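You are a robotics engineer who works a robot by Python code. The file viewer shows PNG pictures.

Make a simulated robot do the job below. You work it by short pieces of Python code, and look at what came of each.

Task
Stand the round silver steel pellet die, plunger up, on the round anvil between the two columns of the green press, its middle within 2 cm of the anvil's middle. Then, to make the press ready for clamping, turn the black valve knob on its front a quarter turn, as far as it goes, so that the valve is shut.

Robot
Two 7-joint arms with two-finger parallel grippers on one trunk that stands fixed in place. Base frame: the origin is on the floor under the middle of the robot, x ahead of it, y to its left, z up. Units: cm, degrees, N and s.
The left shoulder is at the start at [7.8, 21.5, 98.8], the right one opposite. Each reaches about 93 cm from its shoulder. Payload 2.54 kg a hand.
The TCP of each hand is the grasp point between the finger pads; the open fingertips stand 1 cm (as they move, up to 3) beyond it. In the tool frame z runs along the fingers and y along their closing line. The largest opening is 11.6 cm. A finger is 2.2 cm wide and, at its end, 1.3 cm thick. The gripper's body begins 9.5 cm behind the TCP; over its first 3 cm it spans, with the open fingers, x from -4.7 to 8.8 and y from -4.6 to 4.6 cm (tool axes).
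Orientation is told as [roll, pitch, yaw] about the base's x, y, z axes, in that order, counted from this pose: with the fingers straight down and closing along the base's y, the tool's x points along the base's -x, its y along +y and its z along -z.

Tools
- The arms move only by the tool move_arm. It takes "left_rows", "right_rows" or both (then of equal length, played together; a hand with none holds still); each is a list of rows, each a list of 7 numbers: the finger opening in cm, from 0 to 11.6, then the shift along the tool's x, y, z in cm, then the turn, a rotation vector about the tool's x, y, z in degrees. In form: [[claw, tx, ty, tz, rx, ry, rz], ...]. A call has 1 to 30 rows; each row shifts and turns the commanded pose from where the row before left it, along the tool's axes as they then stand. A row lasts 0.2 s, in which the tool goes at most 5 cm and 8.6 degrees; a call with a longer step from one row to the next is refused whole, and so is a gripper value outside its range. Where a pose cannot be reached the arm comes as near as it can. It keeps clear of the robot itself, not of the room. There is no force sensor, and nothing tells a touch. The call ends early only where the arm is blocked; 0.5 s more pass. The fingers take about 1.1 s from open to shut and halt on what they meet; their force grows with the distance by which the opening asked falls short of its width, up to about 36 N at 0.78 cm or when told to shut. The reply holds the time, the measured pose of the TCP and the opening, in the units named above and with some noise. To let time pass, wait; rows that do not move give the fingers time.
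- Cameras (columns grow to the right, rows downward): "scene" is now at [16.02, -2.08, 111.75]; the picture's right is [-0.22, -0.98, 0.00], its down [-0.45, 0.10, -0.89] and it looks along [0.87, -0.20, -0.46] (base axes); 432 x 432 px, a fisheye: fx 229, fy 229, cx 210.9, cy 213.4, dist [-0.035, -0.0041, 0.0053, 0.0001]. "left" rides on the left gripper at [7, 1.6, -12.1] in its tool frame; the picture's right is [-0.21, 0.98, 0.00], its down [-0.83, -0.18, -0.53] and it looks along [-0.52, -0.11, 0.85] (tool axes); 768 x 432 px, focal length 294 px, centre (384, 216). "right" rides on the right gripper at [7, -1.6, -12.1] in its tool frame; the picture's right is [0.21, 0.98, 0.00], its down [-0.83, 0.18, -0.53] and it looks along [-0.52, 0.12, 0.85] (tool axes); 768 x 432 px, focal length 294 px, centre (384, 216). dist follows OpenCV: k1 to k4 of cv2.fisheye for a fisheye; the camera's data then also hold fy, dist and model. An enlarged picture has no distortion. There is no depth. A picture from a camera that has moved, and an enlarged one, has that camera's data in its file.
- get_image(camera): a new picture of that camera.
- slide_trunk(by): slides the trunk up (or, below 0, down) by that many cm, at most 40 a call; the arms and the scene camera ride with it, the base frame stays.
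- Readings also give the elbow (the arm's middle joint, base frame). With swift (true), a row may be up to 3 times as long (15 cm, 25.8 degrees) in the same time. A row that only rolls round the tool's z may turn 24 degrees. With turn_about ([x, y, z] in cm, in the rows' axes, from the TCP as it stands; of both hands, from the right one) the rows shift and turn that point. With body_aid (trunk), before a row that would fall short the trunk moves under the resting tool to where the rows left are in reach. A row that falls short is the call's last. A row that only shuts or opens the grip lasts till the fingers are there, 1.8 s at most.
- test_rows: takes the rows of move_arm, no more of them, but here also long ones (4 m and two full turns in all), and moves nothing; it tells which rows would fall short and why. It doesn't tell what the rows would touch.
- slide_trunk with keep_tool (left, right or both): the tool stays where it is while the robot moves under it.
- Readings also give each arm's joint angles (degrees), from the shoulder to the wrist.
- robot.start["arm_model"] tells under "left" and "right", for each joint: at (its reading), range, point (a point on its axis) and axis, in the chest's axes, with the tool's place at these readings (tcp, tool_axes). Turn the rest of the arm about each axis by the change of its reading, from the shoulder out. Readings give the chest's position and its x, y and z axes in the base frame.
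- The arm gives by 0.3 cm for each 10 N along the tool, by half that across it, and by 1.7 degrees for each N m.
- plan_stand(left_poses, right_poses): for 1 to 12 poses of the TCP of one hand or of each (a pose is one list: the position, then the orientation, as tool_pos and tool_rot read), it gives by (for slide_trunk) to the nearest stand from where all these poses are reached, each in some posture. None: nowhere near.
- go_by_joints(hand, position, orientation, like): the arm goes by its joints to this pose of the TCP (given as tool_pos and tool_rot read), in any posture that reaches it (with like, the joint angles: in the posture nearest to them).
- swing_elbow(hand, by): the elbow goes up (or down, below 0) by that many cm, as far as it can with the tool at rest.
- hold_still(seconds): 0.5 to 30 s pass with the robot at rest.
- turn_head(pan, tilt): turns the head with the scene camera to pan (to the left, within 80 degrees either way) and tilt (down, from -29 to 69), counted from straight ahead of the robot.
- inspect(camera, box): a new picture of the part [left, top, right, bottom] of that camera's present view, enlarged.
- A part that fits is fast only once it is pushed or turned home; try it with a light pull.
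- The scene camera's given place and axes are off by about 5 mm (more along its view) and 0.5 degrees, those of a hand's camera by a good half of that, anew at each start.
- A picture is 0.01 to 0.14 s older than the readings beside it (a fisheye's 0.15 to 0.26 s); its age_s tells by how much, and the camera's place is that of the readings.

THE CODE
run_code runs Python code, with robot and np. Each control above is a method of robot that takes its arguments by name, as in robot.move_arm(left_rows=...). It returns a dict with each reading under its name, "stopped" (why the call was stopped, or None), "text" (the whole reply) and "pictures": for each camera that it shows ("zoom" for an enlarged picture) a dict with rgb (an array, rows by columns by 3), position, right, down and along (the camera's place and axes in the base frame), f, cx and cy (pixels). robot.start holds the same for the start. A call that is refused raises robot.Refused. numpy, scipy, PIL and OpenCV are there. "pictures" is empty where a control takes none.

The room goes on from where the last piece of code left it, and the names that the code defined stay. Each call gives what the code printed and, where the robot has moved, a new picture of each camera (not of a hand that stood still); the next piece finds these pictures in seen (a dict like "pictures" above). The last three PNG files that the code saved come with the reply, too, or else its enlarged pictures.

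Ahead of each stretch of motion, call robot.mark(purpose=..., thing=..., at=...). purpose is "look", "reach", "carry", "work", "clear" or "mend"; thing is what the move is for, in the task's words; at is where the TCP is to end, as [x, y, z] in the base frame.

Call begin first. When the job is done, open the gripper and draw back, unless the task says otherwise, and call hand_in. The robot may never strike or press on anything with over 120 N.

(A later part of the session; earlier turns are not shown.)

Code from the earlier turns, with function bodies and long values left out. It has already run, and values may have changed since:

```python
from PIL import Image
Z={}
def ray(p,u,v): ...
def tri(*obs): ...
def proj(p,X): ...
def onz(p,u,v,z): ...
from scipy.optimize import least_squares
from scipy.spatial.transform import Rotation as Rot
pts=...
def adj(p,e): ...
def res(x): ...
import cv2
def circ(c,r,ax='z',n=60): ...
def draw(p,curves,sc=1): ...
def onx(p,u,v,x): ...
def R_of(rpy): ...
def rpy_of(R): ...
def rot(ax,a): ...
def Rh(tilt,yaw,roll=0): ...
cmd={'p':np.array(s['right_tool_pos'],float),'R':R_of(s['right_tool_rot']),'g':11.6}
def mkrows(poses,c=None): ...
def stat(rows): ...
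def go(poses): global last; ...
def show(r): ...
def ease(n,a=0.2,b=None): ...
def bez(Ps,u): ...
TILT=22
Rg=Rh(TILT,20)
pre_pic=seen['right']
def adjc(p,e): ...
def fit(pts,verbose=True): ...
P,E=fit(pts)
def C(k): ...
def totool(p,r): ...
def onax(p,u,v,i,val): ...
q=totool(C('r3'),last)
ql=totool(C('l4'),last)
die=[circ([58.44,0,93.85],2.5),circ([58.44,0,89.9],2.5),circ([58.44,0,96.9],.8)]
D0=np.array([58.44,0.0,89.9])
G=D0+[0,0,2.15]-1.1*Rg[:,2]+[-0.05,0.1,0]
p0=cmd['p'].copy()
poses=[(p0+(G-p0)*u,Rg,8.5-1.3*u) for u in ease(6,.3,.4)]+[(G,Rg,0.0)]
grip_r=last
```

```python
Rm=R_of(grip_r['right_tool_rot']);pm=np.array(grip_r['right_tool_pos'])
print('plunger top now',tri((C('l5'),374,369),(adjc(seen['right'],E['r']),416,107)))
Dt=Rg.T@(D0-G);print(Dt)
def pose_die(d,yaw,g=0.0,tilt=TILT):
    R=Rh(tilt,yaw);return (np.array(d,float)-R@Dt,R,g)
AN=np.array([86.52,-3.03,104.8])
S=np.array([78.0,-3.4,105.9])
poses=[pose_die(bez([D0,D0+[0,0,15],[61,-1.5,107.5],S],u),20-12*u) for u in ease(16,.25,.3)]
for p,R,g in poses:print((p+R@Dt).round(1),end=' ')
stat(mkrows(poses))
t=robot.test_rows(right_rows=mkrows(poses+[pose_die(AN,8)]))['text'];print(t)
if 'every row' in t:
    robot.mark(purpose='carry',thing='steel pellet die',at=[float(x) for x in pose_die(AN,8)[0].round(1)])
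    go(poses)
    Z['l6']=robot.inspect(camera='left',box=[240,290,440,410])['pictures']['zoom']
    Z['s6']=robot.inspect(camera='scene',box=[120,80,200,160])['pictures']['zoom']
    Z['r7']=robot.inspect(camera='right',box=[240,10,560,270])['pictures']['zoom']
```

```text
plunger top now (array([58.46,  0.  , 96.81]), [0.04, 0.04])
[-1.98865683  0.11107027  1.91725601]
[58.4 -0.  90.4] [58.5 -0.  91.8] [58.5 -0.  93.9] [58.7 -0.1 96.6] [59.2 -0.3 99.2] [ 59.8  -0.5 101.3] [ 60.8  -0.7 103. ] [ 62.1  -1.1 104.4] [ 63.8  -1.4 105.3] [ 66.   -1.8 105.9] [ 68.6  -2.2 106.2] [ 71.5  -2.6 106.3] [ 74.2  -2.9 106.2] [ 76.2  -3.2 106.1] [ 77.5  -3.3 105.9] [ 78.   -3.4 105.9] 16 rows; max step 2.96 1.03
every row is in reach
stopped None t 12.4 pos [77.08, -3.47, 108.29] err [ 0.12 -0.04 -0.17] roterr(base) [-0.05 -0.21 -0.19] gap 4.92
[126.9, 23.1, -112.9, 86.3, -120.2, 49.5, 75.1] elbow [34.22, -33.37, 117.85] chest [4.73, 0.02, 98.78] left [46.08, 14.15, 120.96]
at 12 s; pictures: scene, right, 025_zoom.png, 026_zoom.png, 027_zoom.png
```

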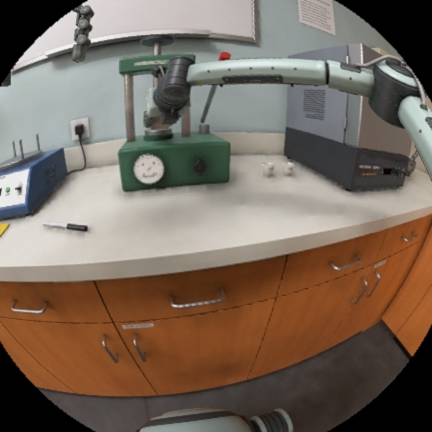

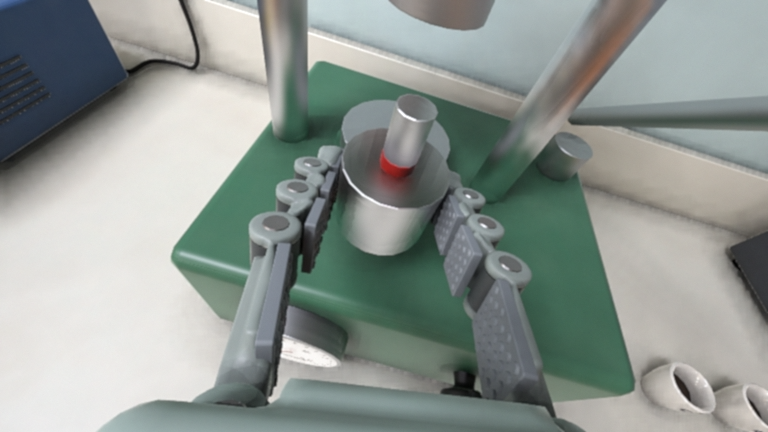

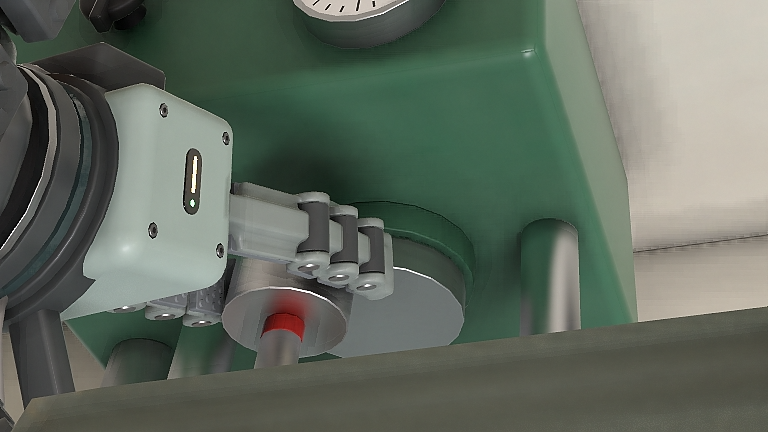

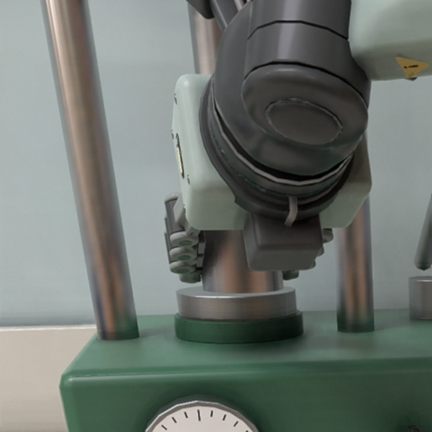

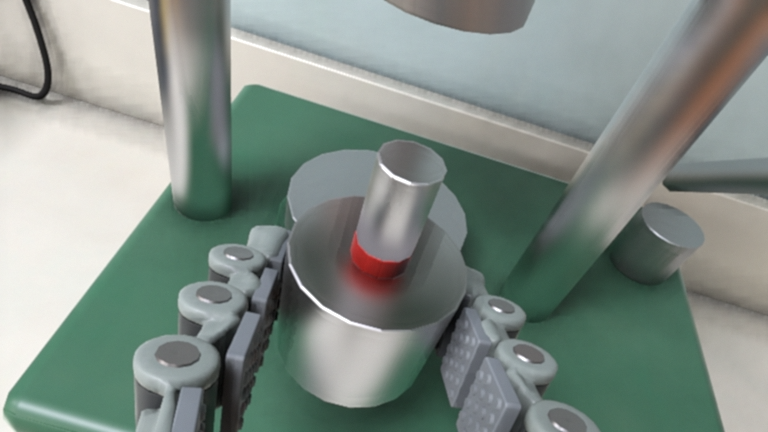

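```python
Rm=R_of(last['right_tool_rot']);pm=np.array(last['right_tool_pos'])
Dtm=R_of(grip_r['right_tool_rot']).T@(np.array([58.45,0,89.87])-np.array(grip_r['right_tool_pos']))
dn=pm+Rm@Dtm;print('die bottom',dn)
print('platen',onx(C('s3'),171,133,86.52),onx(C('s3'),242,133,86.52))
cur=[circ(dn,2.5),circ(dn+[0,0,3.95],2.5),circ(dn+[0,0,7],.8),circ(AN,4.2),circ([86.52,-3.03,113.7],2.8),circ([86.52,5.47,101.9],1.35),circ([86.52,-11.53,101.9],1.35)]
Image.fromarray(draw(C('r7'),cur)).save('a.png')
Image.fromarray(draw(C('l6'),cur[:4]+cur[5:])).save('b.png')
Image.fromarray(np.hstack([draw(C('s6'),cur,2),draw(C('s3'),cur[3:],2)])).save('c.png')
```

```text
die bottom [ 78.12136769  -3.2596508  105.72383427]
platen [ 86.52  -0.23 113.6 ] [ 86.52  -5.85 113.64]
at 12 s; pictures: a.png, b.png, c.png
```

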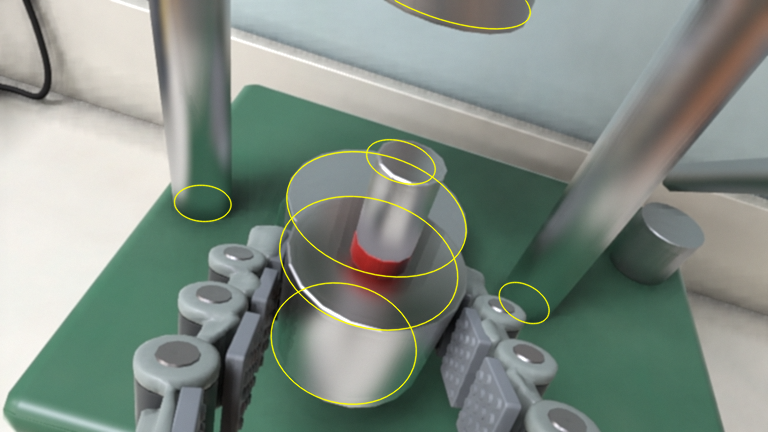

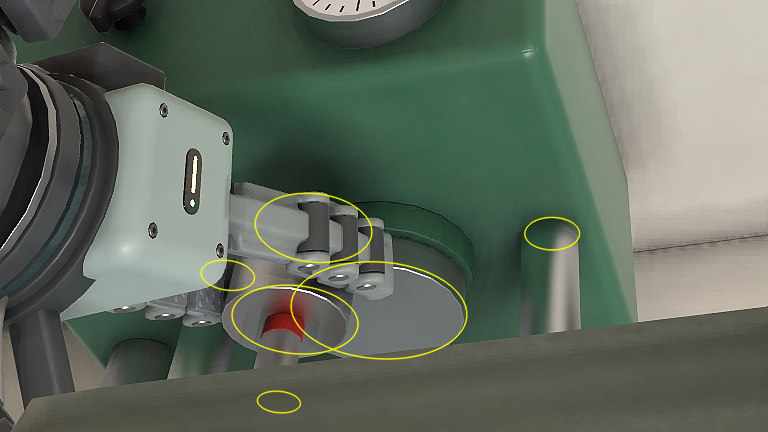

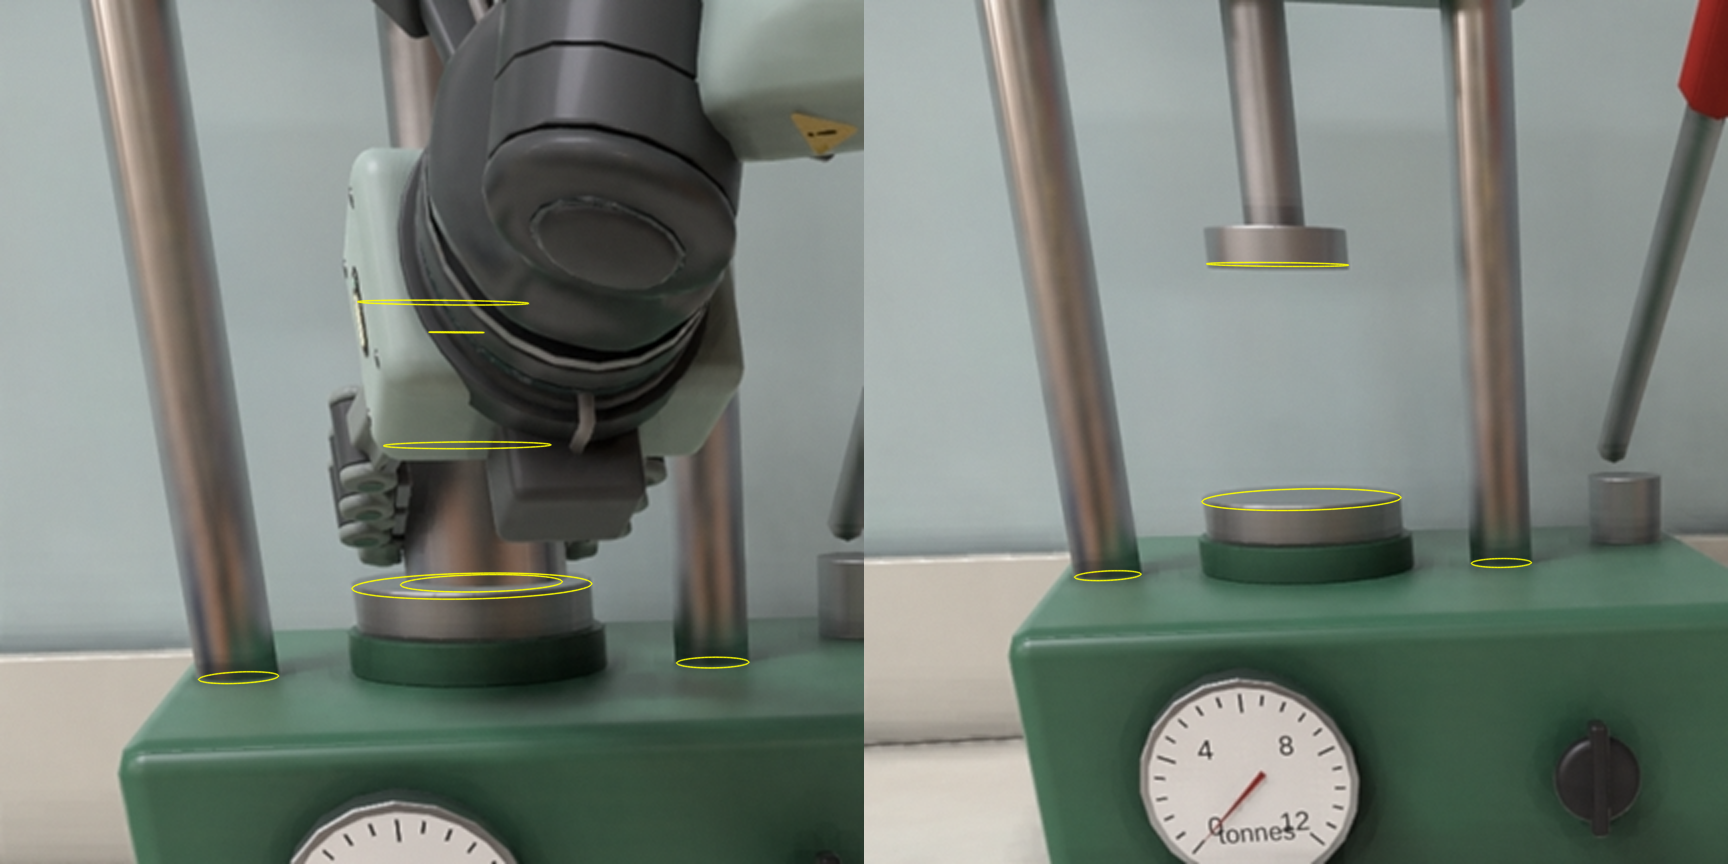

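```python
T=np.array([86.42,-2.97,104.75])
poses=[pose_die(S+(T+[0,0,1.1]-S)*u,8) for u in ease(7,.3,.45)]
poses[-1]=pose_die(T+[0,0,.9],8)
poses+=[pose_die(T+[0,0,h],8) for h in(.5,.18,0)]
stat(mkrows(poses))
robot.mark(purpose='carry',thing='steel pellet die',at=[float(x) for x in poses[-1][0].round(1)])
go(poses)
Rm=R_of(last['right_tool_rot']);pm=np.array(last['right_tool_pos']);print(pm+Rm@Dtm)
Z['s7']=robot.inspect(camera='scene',box=[134,105,184,155])['pictures']['zoom']
Z['l7']=robot.inspect(camera='left',box=[276,320,404,392])['pictures']['zoom']
```

```text
10 rows; max step 1.92 0.0
stopped None t 14.7 pos [85.48, -2.95, 107.46] err [0.1  0.05 0.15] roterr(base) [-0.05 -0.41 -0.08] gap 4.92
[119.1, 14.4, -112.4, 64.0, -114.3, 41.7, 62.6] elbow [38.08, -28.33, 115.12] chest [4.72, 0.02, 98.76] left [46.07, 14.14, 120.96]
[ 86.53006814  -2.73807343 104.89751214]
at 15 s; pictures: scene, right, 030_zoom.png, 031_zoom.png
```

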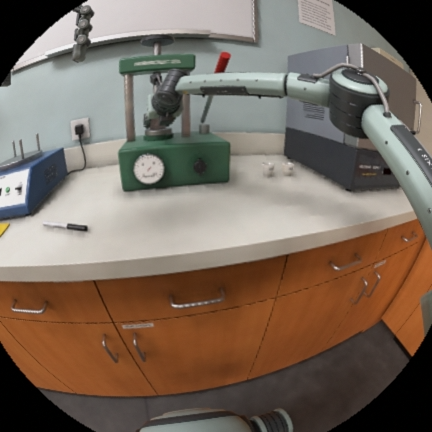

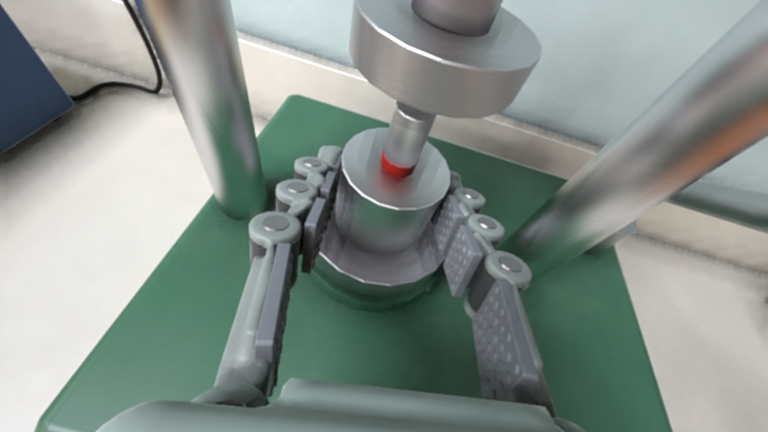

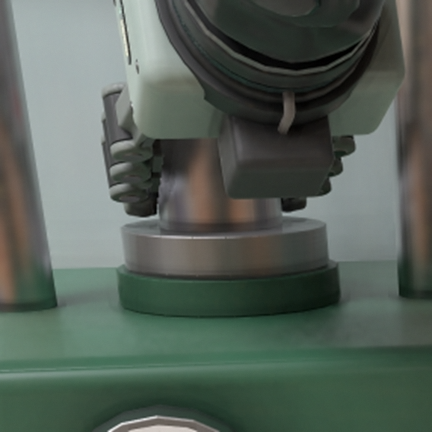

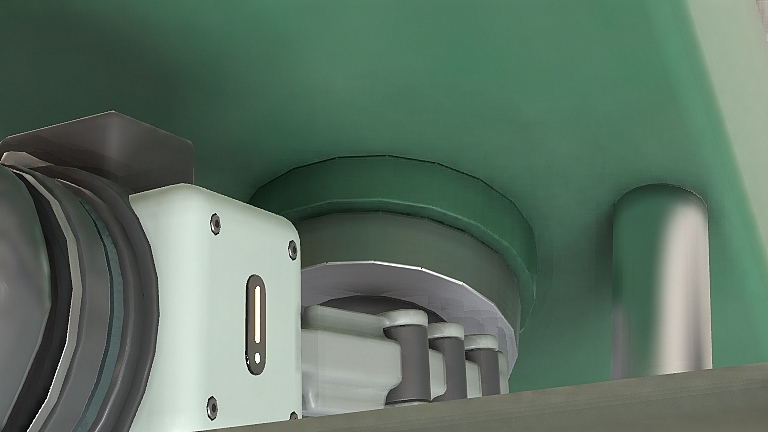

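```python
ql=totool(C('l5'),grip_r)
for uv in[(378,193),(423,231),(461,268),(223,296),(271,329),(315,356),(480,317),(492,313),(358,383)]:print(uv,onax(ql,*uv,0,1.1))
for uv in[(253,82),(255,19),(162,4),(268,122),(240,132)]:print(uv,onax(ql,*uv,1,-4.6))
K=np.array([72.1,-13.08,95.86])
kn=[circ([71.85,*K[1:]],1.62,'x'),circ([72.45,*K[1:]],1.62,'x'),circ([73.9,*K[1:]],.8,'x'),np.array([[71.38,-13.08,97.97],[71.38,-13.08,93.74]])]
Image.fromarray(np.vstack([np.hstack([draw(C('l3'),kn),draw(C('r2'),kn)]),np.hstack([draw(C('r4'),kn),draw(C('l6'),kn)])])).save('a.png')
```

```text
(378, 193) [ 1.1  -3.91 -4.64]
(423, 231) [ 1.1  -3.92 -2.23]
(461, 268) [ 1.1  -3.77  0.18]
(223, 296) [ 1.1   3.64 -4.51]
(271, 329) [ 1.1   3.69 -2.09]
(315, 356) [1.1  3.6  0.18]
(480, 317) [ 1.1  -2.62  2.85]
(492, 313) [ 1.1  -3.12  2.99]
(358, 383) [1.1  3.54 2.59]
(253, 82) [  2.18  -4.6  -11.06]
(255, 19) [ -1.15  -4.6  -11.08]
(162, 4) [  2.18  -4.6  -14.43]
(268, 122) [  3.49  -4.6  -10.43]
(240, 132) [  4.99  -4.6  -11.46]
at 15 s; pictures: a.png
```

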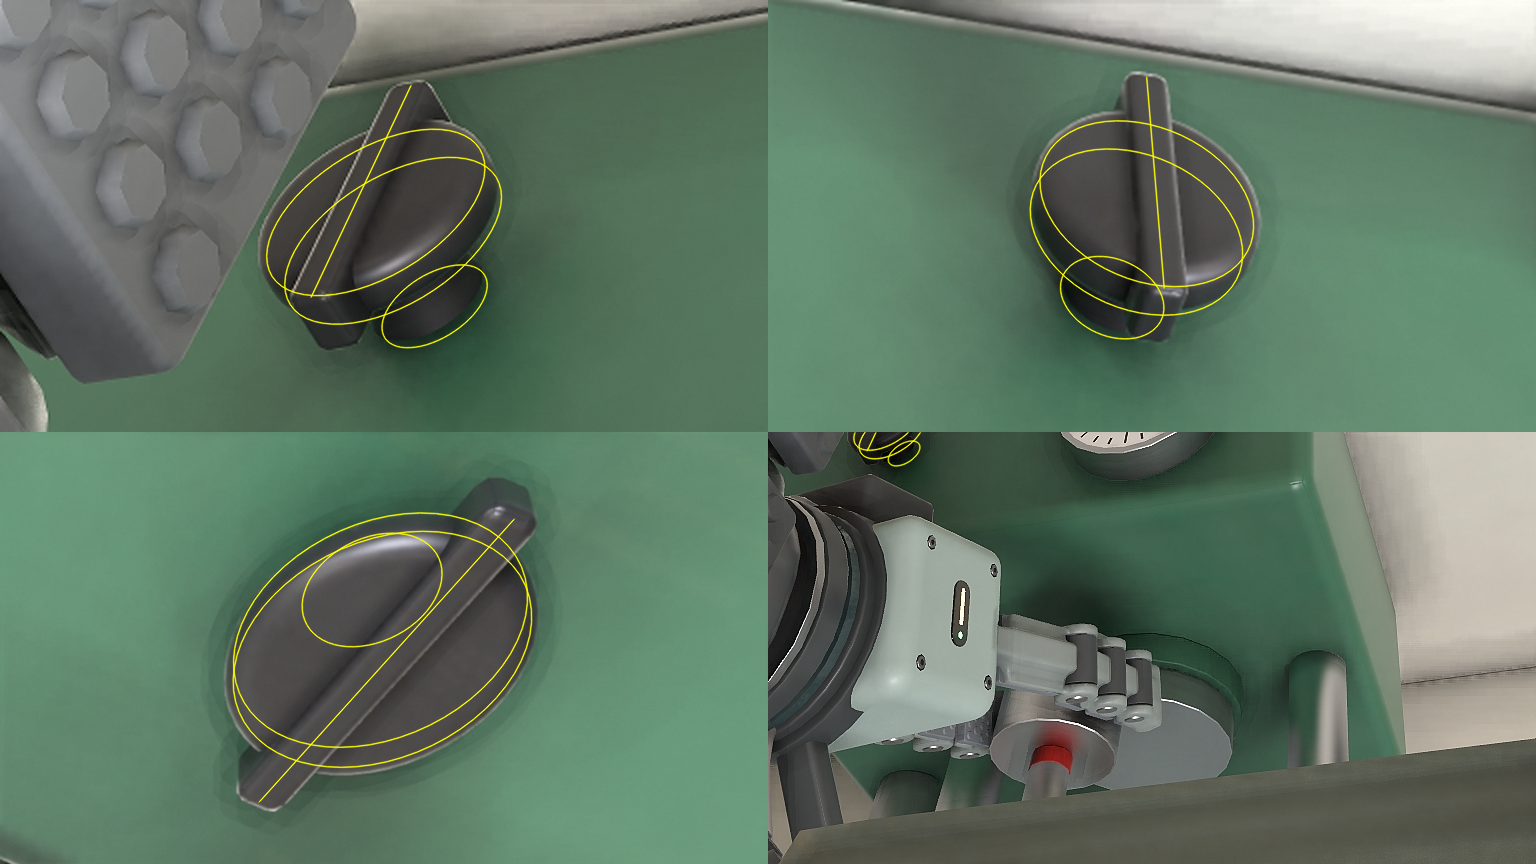

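```python
K=np.array([72.0,-13.08,95.86]);AL=18;PH0=-33;OFF=2.05
def pose_knob(phi,back=0,g=0.0):
    R=rot([1,0,0],phi)@Rh(AL,0);return (K-(OFF+back)*R[:,2],R,g)
from scipy.spatial.transform import Slerp
p0,Rs=cmd['p'].copy(),cmd['R'].copy()
pk,Rk,_=pose_knob(PH0,4.5)
out=np.array([np.cos(np.radians(8)),np.sin(np.radians(8)),0])
sl=Slerp([0,1],Rot.from_matrix([Rs,Rk]))
def sm(x):x=np.clip(x,0,1);return x*x*(3-2*x)
ctrl=[p0,p0-13*out+[0,0,1],p0-24*out+[0,0,2],[59,-11.5,101],pk]
poses2=[(p0,Rs,7.4)]+[(bez(ctrl,u),sl(sm((u-.2)/.75)).as_matrix(),7.4-1.4*sm((u-.3)/.6)) for u in ease(19,.25,.2)]
for p,R,g in poses2:print(p.round(1),(p+2.8*R[:,2]).round(1),round(g,1))
stat(mkrows(poses2))
print(robot.test_rows(right_rows=mkrows(poses2+[pose_knob(PH0)]+[pose_knob(PH0+a) for a in(15,30,45,60,75,90,98)]))['text'])
```

```text
[ 85.4  -3.  107.3] [ 88.   -2.6 106.3] 7.4
[ 85.   -3.1 107.3] [ 87.6  -2.7 106.3] 7.4
[ 83.9  -3.2 107.4] [ 86.5  -2.8 106.4] 7.4
[ 82.1  -3.5 107.6] [ 84.7  -3.1 106.5] 7.4
[ 79.7  -3.8 107.7] [ 82.3  -3.5 106.7] 7.4
[ 76.7  -4.3 107.8] [ 79.3  -4.  106.8] 7.4
[ 73.8  -4.9 107.8] [ 76.3  -4.5 106.8] 7.4
[ 71.1  -5.5 107.6] [ 73.7  -5.2 106.6] 7.4
[ 68.7  -6.1 107.3] [ 71.3  -5.9 106.2] 7.3
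[ 66.7  -6.8 106.7] [ 69.3  -6.7 105.7] 7.2
[ 65.   -7.6 105.9] [ 67.6  -7.6 104.9] 7.0
[ 63.7  -8.4 104.9] [ 66.4  -8.5 104. ] 6.7
[ 62.9  -9.2 103.8] [ 65.5  -9.4 102.9] 6.5
[ 62.5  -9.9 102.6] [ 65.1 -10.2 101.7] 6.3
[ 62.5 -10.6 101.3] [ 65.2 -11.  100.5] 6.1
[ 63.  -11.2 100. ] [ 65.7 -11.7  99.2] 6.0
[ 64.  -11.7  98.8] [ 66.6 -12.1  98.1] 6.0
[ 64.9 -11.9  98.1] [ 67.5 -12.3  97.4] 6.0
[ 65.5 -12.   97.7] [ 68.2 -12.4  97. ] 6.0
[ 65.8 -12.   97.6] [ 68.4 -12.4  96.8] 6.0
20 rows; max step 3.03 4.57
every row is in reach
at 15 s; pictures: scene
```

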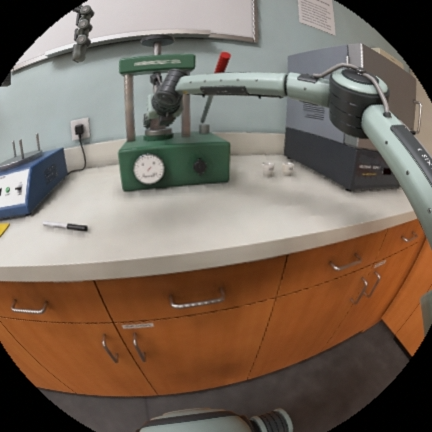

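```python
pa=p0-8*out+[0,0,.5]
posesA=[(p0,Rs,7.4)]+[(p0+(pa-p0)*u,Rs,7.4) for u in ease(5,.4,.2)]
ctrl=[pa,pa-12*out+[0,0,.5],[62.5,-11,102],pk]
posesB=[(bez(ctrl,u),sl(sm((u-.05)/.9)).as_matrix(),7.4-1.4*sm((u-.1)/.8)) for u in ease(13,.12,.25)]
for p,R,g in posesB:print(p.round(1),(p+2.8*R[:,2]).round(1),round(g,1))
stat(mkrows(posesA+posesB))
robot.mark(purpose='clear',thing='steel pellet die',at=[float(x) for x in pa.round(1)])
r=go(posesA);picA=r['pictures']
if r['stopped'] is None and r['right_finger_gap']>7:
    robot.mark(purpose='reach',thing='black valve knob',at=[float(x) for x in pose_knob(PH0)[0].round(1)])
    go(posesB)
    Z['r8']=robot.inspect(camera='right',box=[290,90,500,230])['pictures']['zoom']
    Z['l8']=robot.inspect(camera='left',box=[276,330,404,402])['pictures']['zoom']
    kn=[circ(K,1.7,'x'),circ([73.75,*K[1:]],.8,'x'),np.array([[71.38,-13.08,97.97],[71.38,-13.08,93.74]])]
    Image.fromarray(draw(C('r8'),kn)).save('a.png')
    Image.fromarray(draw(C('l8'),[circ(AN,4.2),circ(AN,2.5),circ(AN+[0,0,3.95],2.5)])).save('b.png')
    if 'right' in picA:Image.fromarray(draw(adjc(picA['right'],E['r']),[circ(AN,4.2),circ(AN,2.5),circ(AN+[0,0,3.95],2.5)],2)).save('c.png')
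```

```text
[ 76.4  -4.3 107.8] [ 79.   -3.9 106.8] 7.4
[ 73.6  -4.9 107.7] [ 76.1  -4.5 106.7] 7.4
[ 71.   -5.6 107.3] [ 73.6  -5.3 106.2] 7.3
[ 68.9  -6.4 106.6] [ 71.5  -6.3 105.6] 7.2
[ 67.2  -7.3 105.7] [ 69.9  -7.3 104.7] 7.0
[ 66.   -8.3 104.6] [ 68.6  -8.3 103.6] 6.7
[ 65.1  -9.2 103.4] [ 67.8  -9.4 102.5] 6.5
[ 64.7 -10.  102.1] [ 67.3 -10.3 101.2] 6.3
[ 64.6 -10.8 100.7] [ 67.2 -11.2  99.9] 6.1
[ 64.8 -11.4  99.4] [ 67.5 -11.9  98.6] 6.0
[ 65.3 -11.8  98.3] [ 67.9 -12.2  97.6] 6.0
[ 65.6 -11.9  97.8] [ 68.3 -12.4  97. ] 6.0
[ 65.8 -12.   97.6] [ 68.4 -12.4  96.8] 6.0
19 rows; max step 2.92 5.23
stopped None t 17.0 pos [77.5, -4.13, 107.61] err [ 0.04 -0.01 -0.2 ] roterr(base) [ 0.16 -0.08 -0.03] gap 7.43
[126.5, 23.3, -113.9, 86.0, -120.5, 48.2, 75.5] elbow [34.76, -34.12, 117.8] chest [4.68, 0.01, 98.82] left [46.03, 14.14, 120.97]
stopped None t 20.1 pos [65.66, -11.95, 97.54] err [-0.11  0.03 -0.02] roterr(base) [ 0.36 -0.18 -0.04] gap 6.06
[133.2, 26.7, -129.9, 119.4, -142.3, 74.9, 83.8] elbow [31.91, -36.12, 119.88] chest [4.68, 0.01, 98.79] left [46.09, 14.02, 120.93]
at 20 s; pictures: scene, right, a.png, b.png
```

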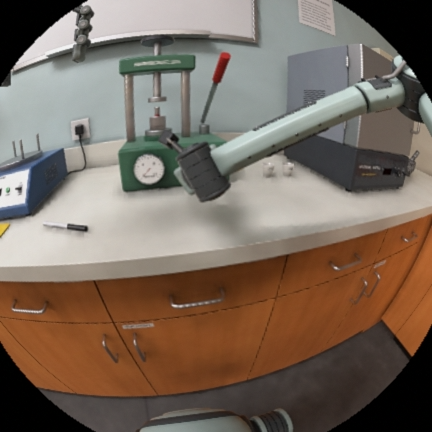

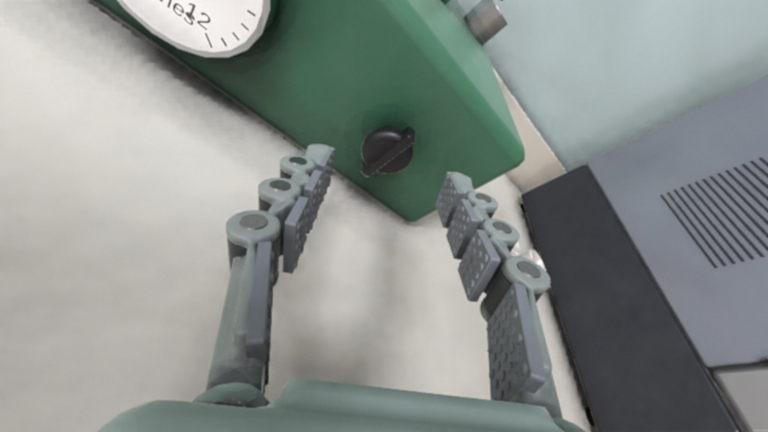

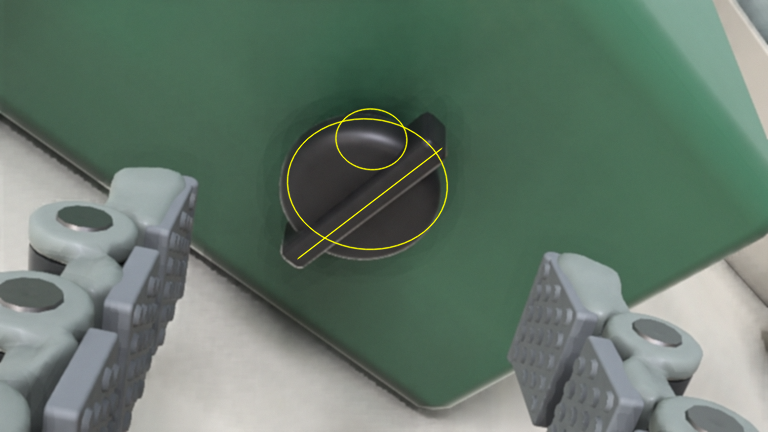

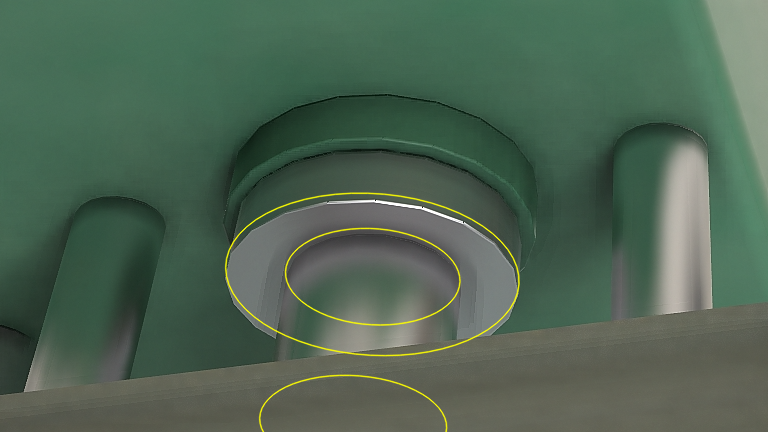

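```python
K=np.array([72.03,-13.06,95.8])
pg,Rk,_=pose_knob(PH0);p0=cmd['p'].copy()
poses=[(p0+(pg-p0)*u,Rk,6-1.0*u) for u in ease(5,.3,.45)]+[(pg,Rk,0.0)]
turn=[pose_knob(PH0+a) for a in np.linspace(6,96,16)]
t=robot.test_rows(right_rows=mkrows(poses+turn))['text'];print(t)
if 'every row' in t:
    robot.mark(purpose='reach',thing='black valve knob',at=[float(x) for x in pg.round(1)])
    go(poses)
    Z['r9']=robot.inspect(camera='right',box=[310,120,470,230])['pictures']['zoom']
    Z['l9']=robot.inspect(camera='left',box=[200,240,328,312])['pictures']['zoom']
```

```text
every row is in reach
stopped None t 22.2 pos [70.06, -12.81, 96.28] err [-0.02 -0.1  -0.05] roterr(base) [-0.07  0.08 -0.14] gap 3.33
[129.3, 25.8, -131.2, 111.6, -144.8, 70.0, 81.8] elbow [33.6, -35.1, 118.53] chest [4.84, -0.02, 98.87] left [46.09, 14.04, 120.93]
at 22 s; pictures: scene, right, 042_zoom.png, 043_zoom.png
```

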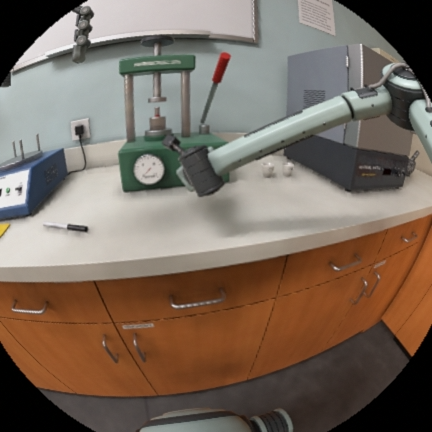

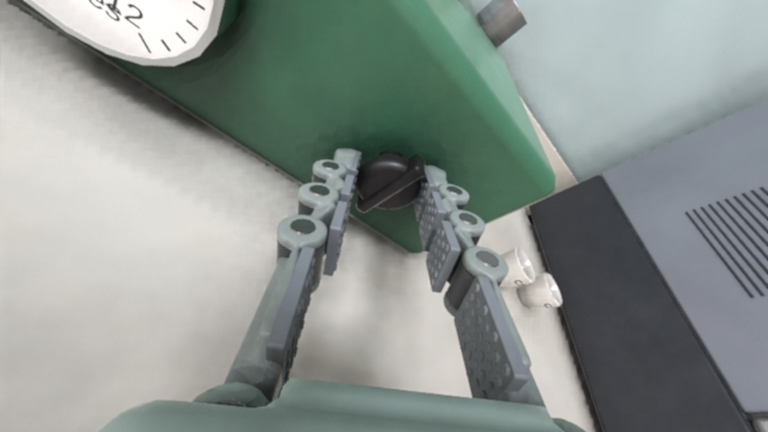

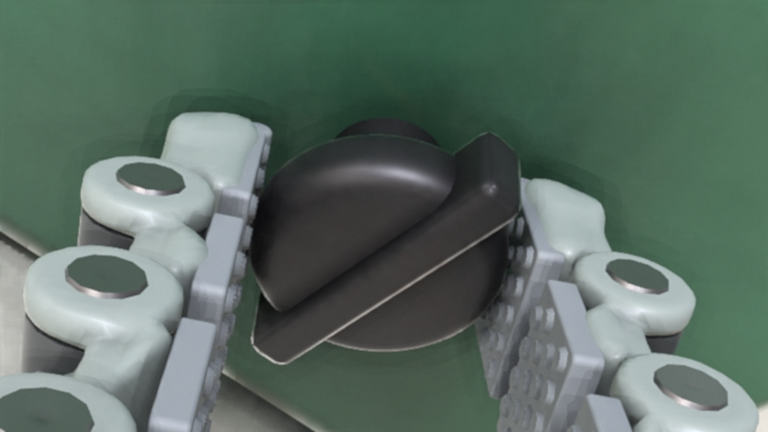

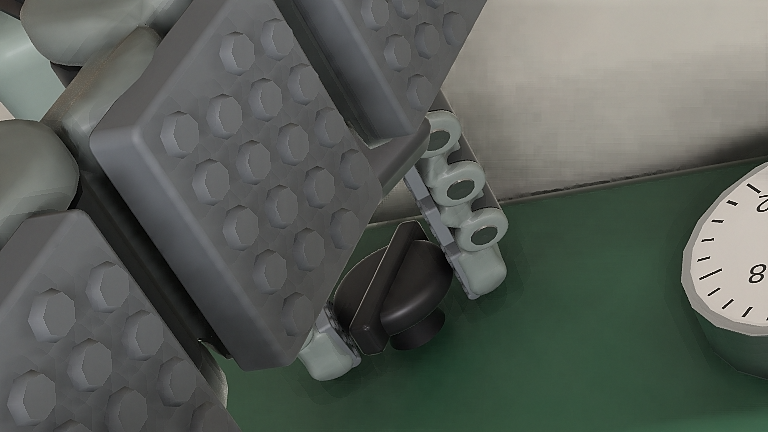

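```python
robot.mark(purpose='work',thing='black valve knob',at=[float(x) for x in pose_knob(PH0+90)[0].round(1)])
go([pose_knob(PH0+a) for a in (3,8,13,16)])
Z['r10']=robot.inspect(camera='right',box=[310,120,470,230])['pictures']['zoom']
Z['l10']=robot.inspect(camera='left',box=[200,240,328,312])['pictures']['zoom']
```

```text
stopped None t 23.5 pos [70.14, -13.02, 96.44] err [ 0.06 -0.15  0.03] roterr(base) [ 0.04  0.08 -0.01] gap 3.33
[126.9, 31.8, -126.8, 112.7, -146.2, 65.9, 91.3] elbow [32.95, -38.66, 116.12] chest [4.86, 0.0, 98.85] left [46.11, 14.06, 120.93]
at 23 s; pictures: scene, right, 046_zoom.png, 047_zoom.png
```

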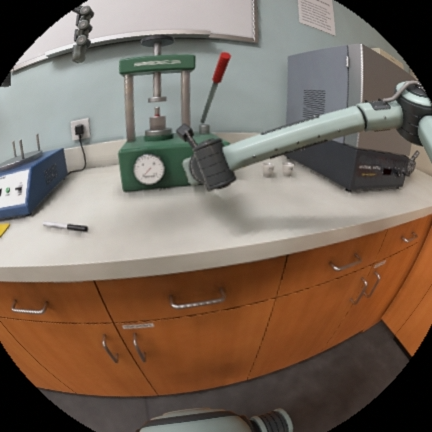

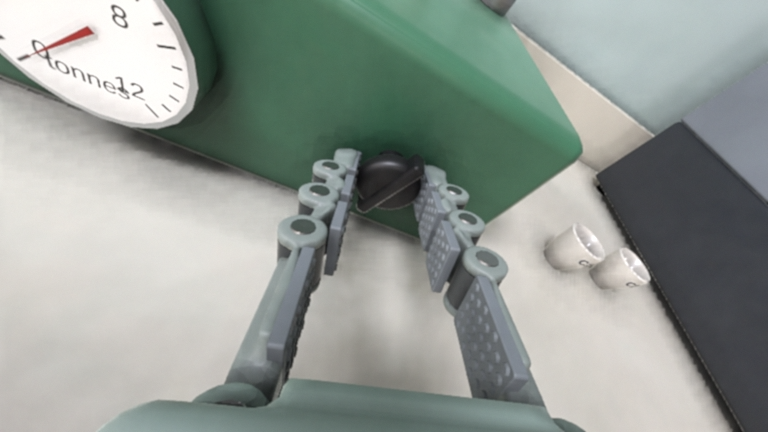

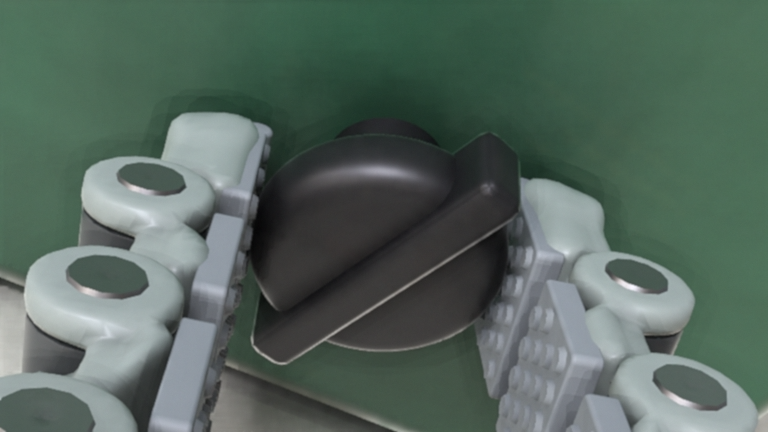

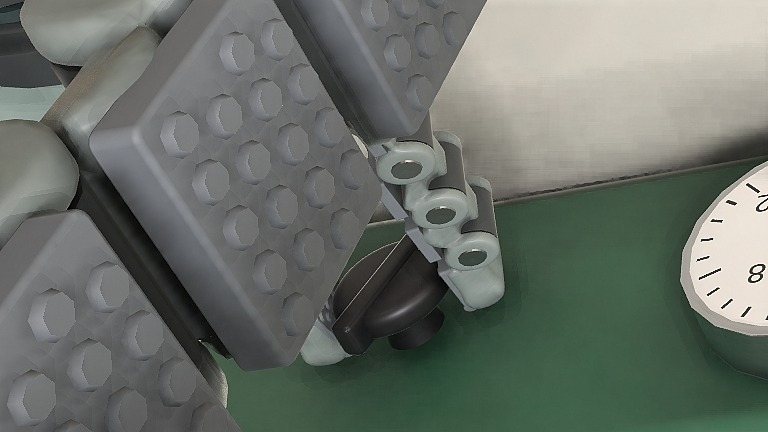

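```python
poses=[pose_knob(PH0+16+77*u) for u in ease(15,.15,.4)];stat(mkrows(poses))
go(poses)
Z['r11']=robot.inspect(camera='right',box=[310,120,470,230])['pictures']['zoom']
Z['l11']=robot.inspect(camera='left',box=[200,240,328,312])['pictures']['zoom']
Z['s11']=robot.inspect(camera='scene',box=[170,130,270,230])['pictures']['zoom']
def ribang(k,a,b):
    p=onx(C(k),*a,71.4);q=onx(C(k),*b,71.4);d=p-q;return p,q,np.degrees(np.arctan2(-d[1],d[2])).round(1)
print(ribang('r9',(503,203),(268,353)),ribang('r10',(503,203),(268,353)))
```

```text
15 rows; max step 0.08 7.07
stopped None t 26.8 pos [70.11, -13.35, 96.24] err [0.03 0.26 0.12] roterr(base) [-0.84 -0.33  0.14] gap 3.33
[79.8, 53.4, -76.4, 115.9, -164.4, 48.5, 132.3] elbow [29.85, -48.67, 95.73] chest [4.94, 0.07, 99.1] left [46.0, 14.15, 121.04]
(array([ 71.4 , -13.24,  98.03]), array([ 71.4 , -13.2 ,  93.75]), np.float64(0.5)) (array([ 71.4 , -13.71,  97.6 ]), array([ 71.4 , -12.46,  93.47]), np.float64(16.8))
at 27 s; pictures: scene, right, 050_zoom.png, 051_zoom.png, 052_zoom.png
```

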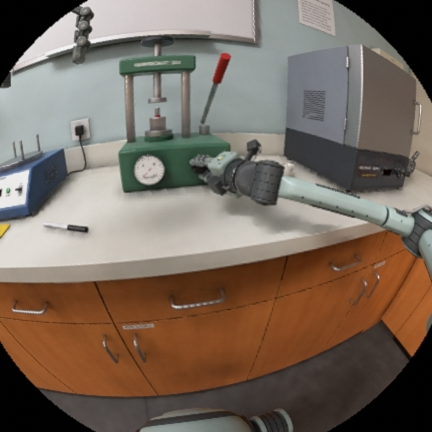

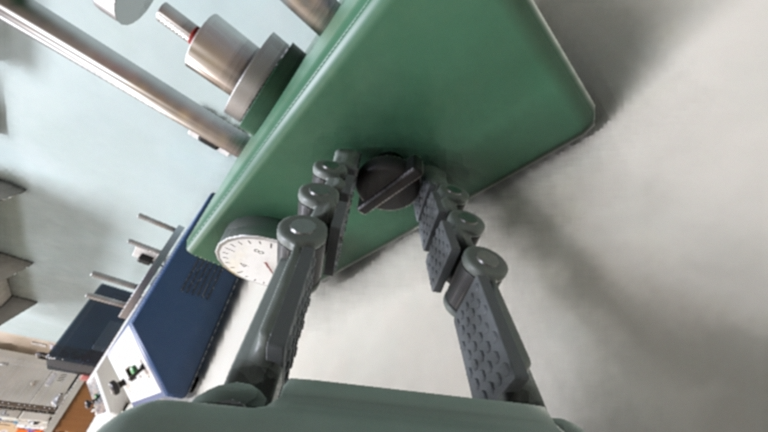

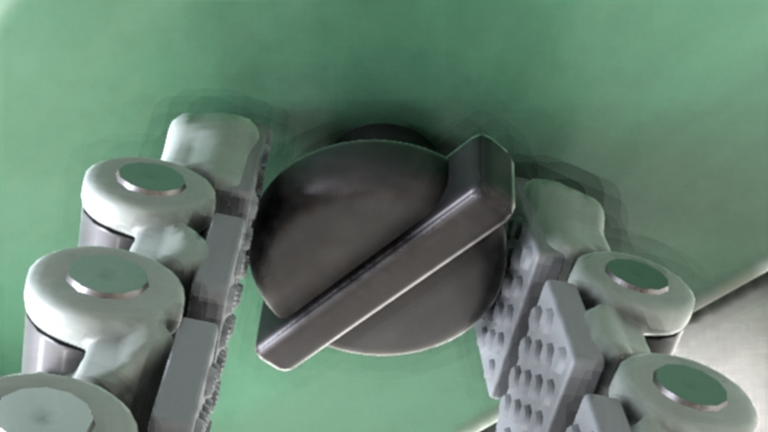

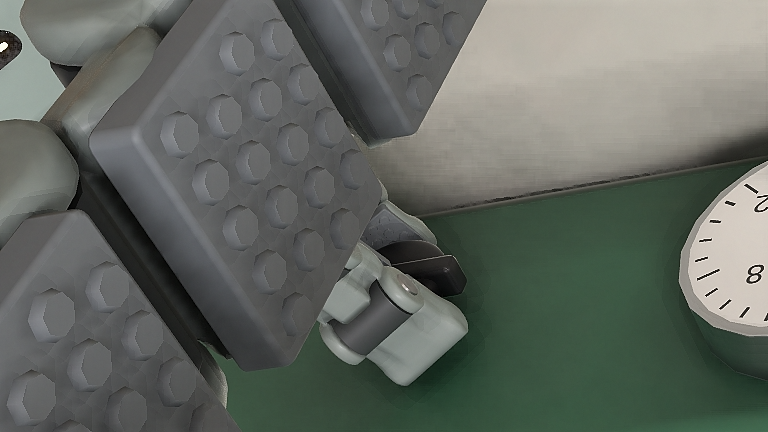

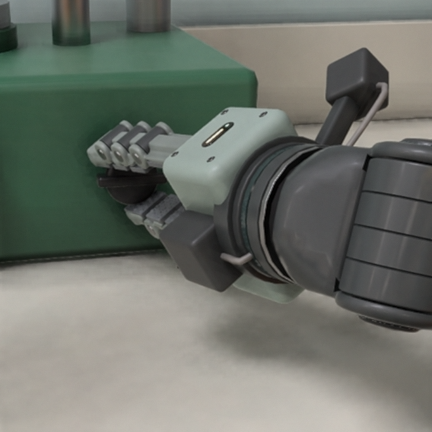

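```python
print(ribang('r11',(496,204),(273,359)))
p0,Rs=cmd['p'].copy(),cmd['R'].copy()
pe=p0-9*Rs[:,2]+[0,-1,4.5]
poses=[(p0,Rs,5.6)]+[(bez([p0,p0-6*Rs[:,2],pe],u),Rs,5.6+1.5*sm(u)) for u in ease(8,.35,.35)]
stat(mkrows(poses));print(pe,robot.test_rows(right_rows=mkrows(poses))['text'])
```

```text
(array([ 71.4 , -14.86,  95.59]), array([ 71.4 , -10.56,  95.64]), np.float64(90.7))
9 rows; max step 2.11 0.0
[ 61.52082549 -17.01716307 102.00731889] every row is in reach
at 27 s; pictures: scene
```

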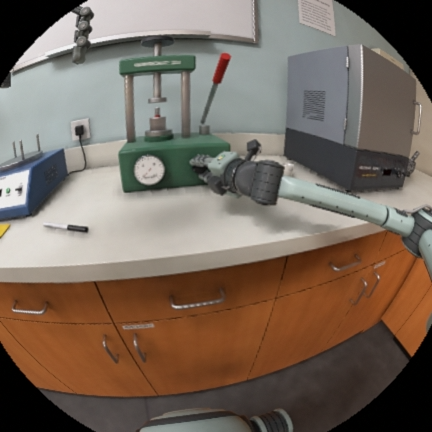

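```python
robot.mark(purpose='clear',thing='black valve knob',at=[float(x) for x in pe.round(1)])
go(poses)
Z['s12']=robot.inspect(camera='scene',box=[115,85,235,200])['pictures']['zoom']
Z['l12']=robot.inspect(camera='left',box=[234,270,298,306])['pictures']['zoom']
Z['s13']=robot.inspect(camera='scene',box=[134,95,184,145])['pictures']['zoom']
Image.fromarray(cv2.resize(Z['s12']['rgb'],None,fx=2,fy=2,interpolation=cv2.INTER_CUBIC)).save('a.png')
Image.fromarray(draw(C('l12'),[np.array([[71.38,-15.2,95.86],[71.38,-10.96,95.86]])])).save('b.png')
Image.fromarray(draw(C('s13'),[circ(AN,4.2),circ(AN+[0,0,3.95],2.5),circ(AN+[0,0,7],.8)],2)).save('c.png')
```

```text
stopped None t 29.4 pos [61.53, -17.14, 101.94] err [ 0.01 -0.12 -0.07] roterr(base) [ 0.22 -0.03 -0.01] gap 7.03
[83.5, 66.2, -69.6, 131.5, -151.5, 53.9, 128.8] elbow [23.61, -52.86, 97.91] chest [4.85, 0.06, 99.09] left [46.1, 14.08, 120.99]
at 29 s; pictures: scene, right, a.png, b.png, c.png
```

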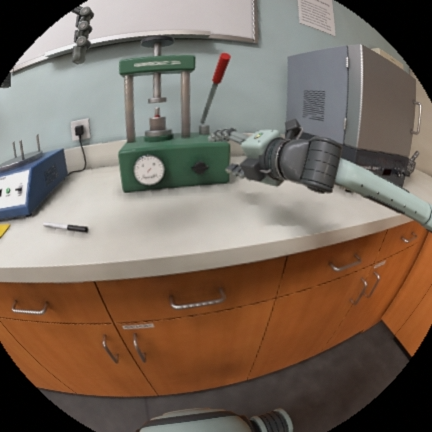

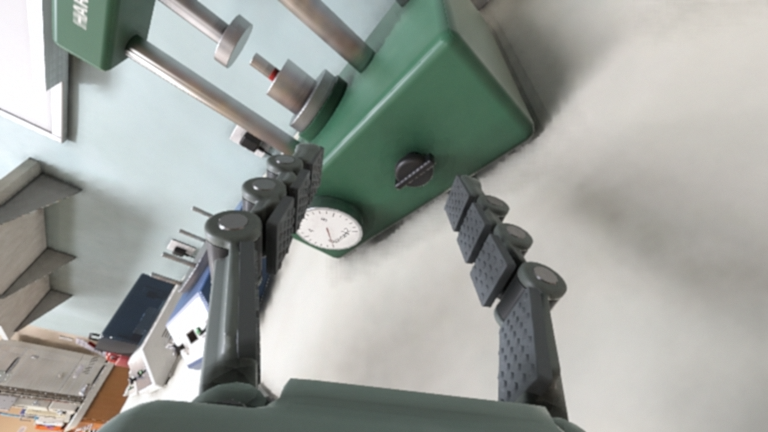

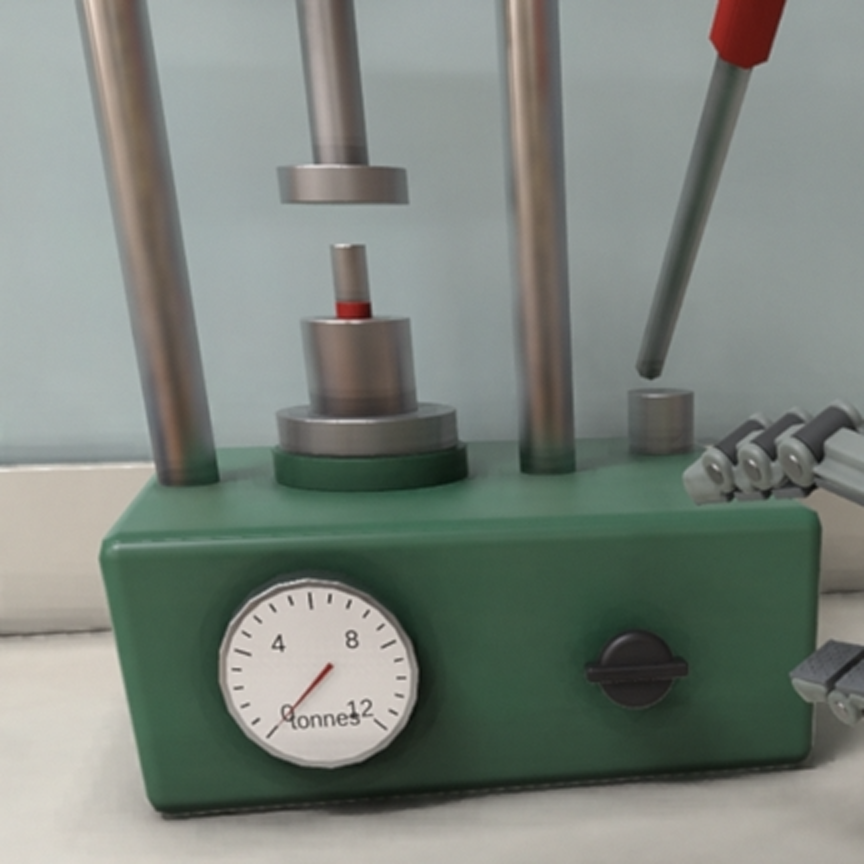

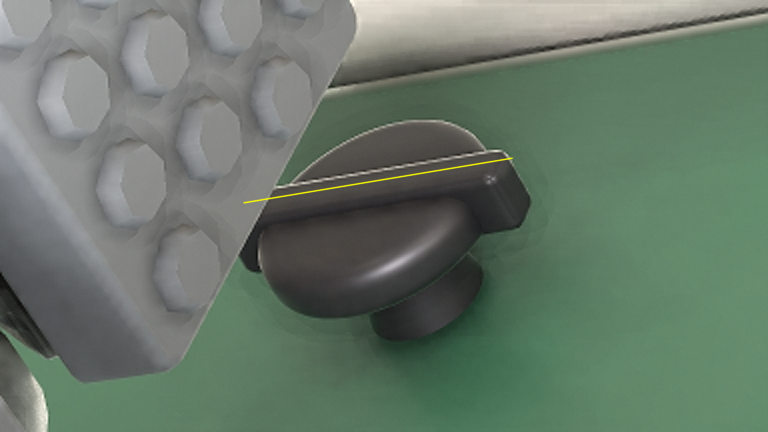

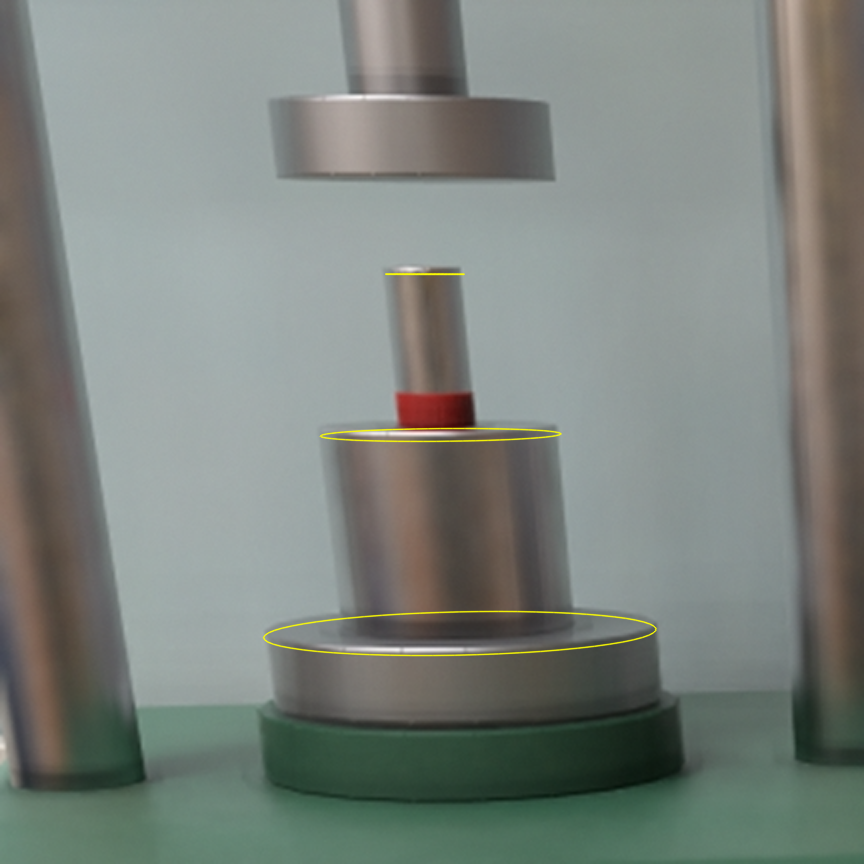

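Request:
hand_in()

```text
Handed in.
```

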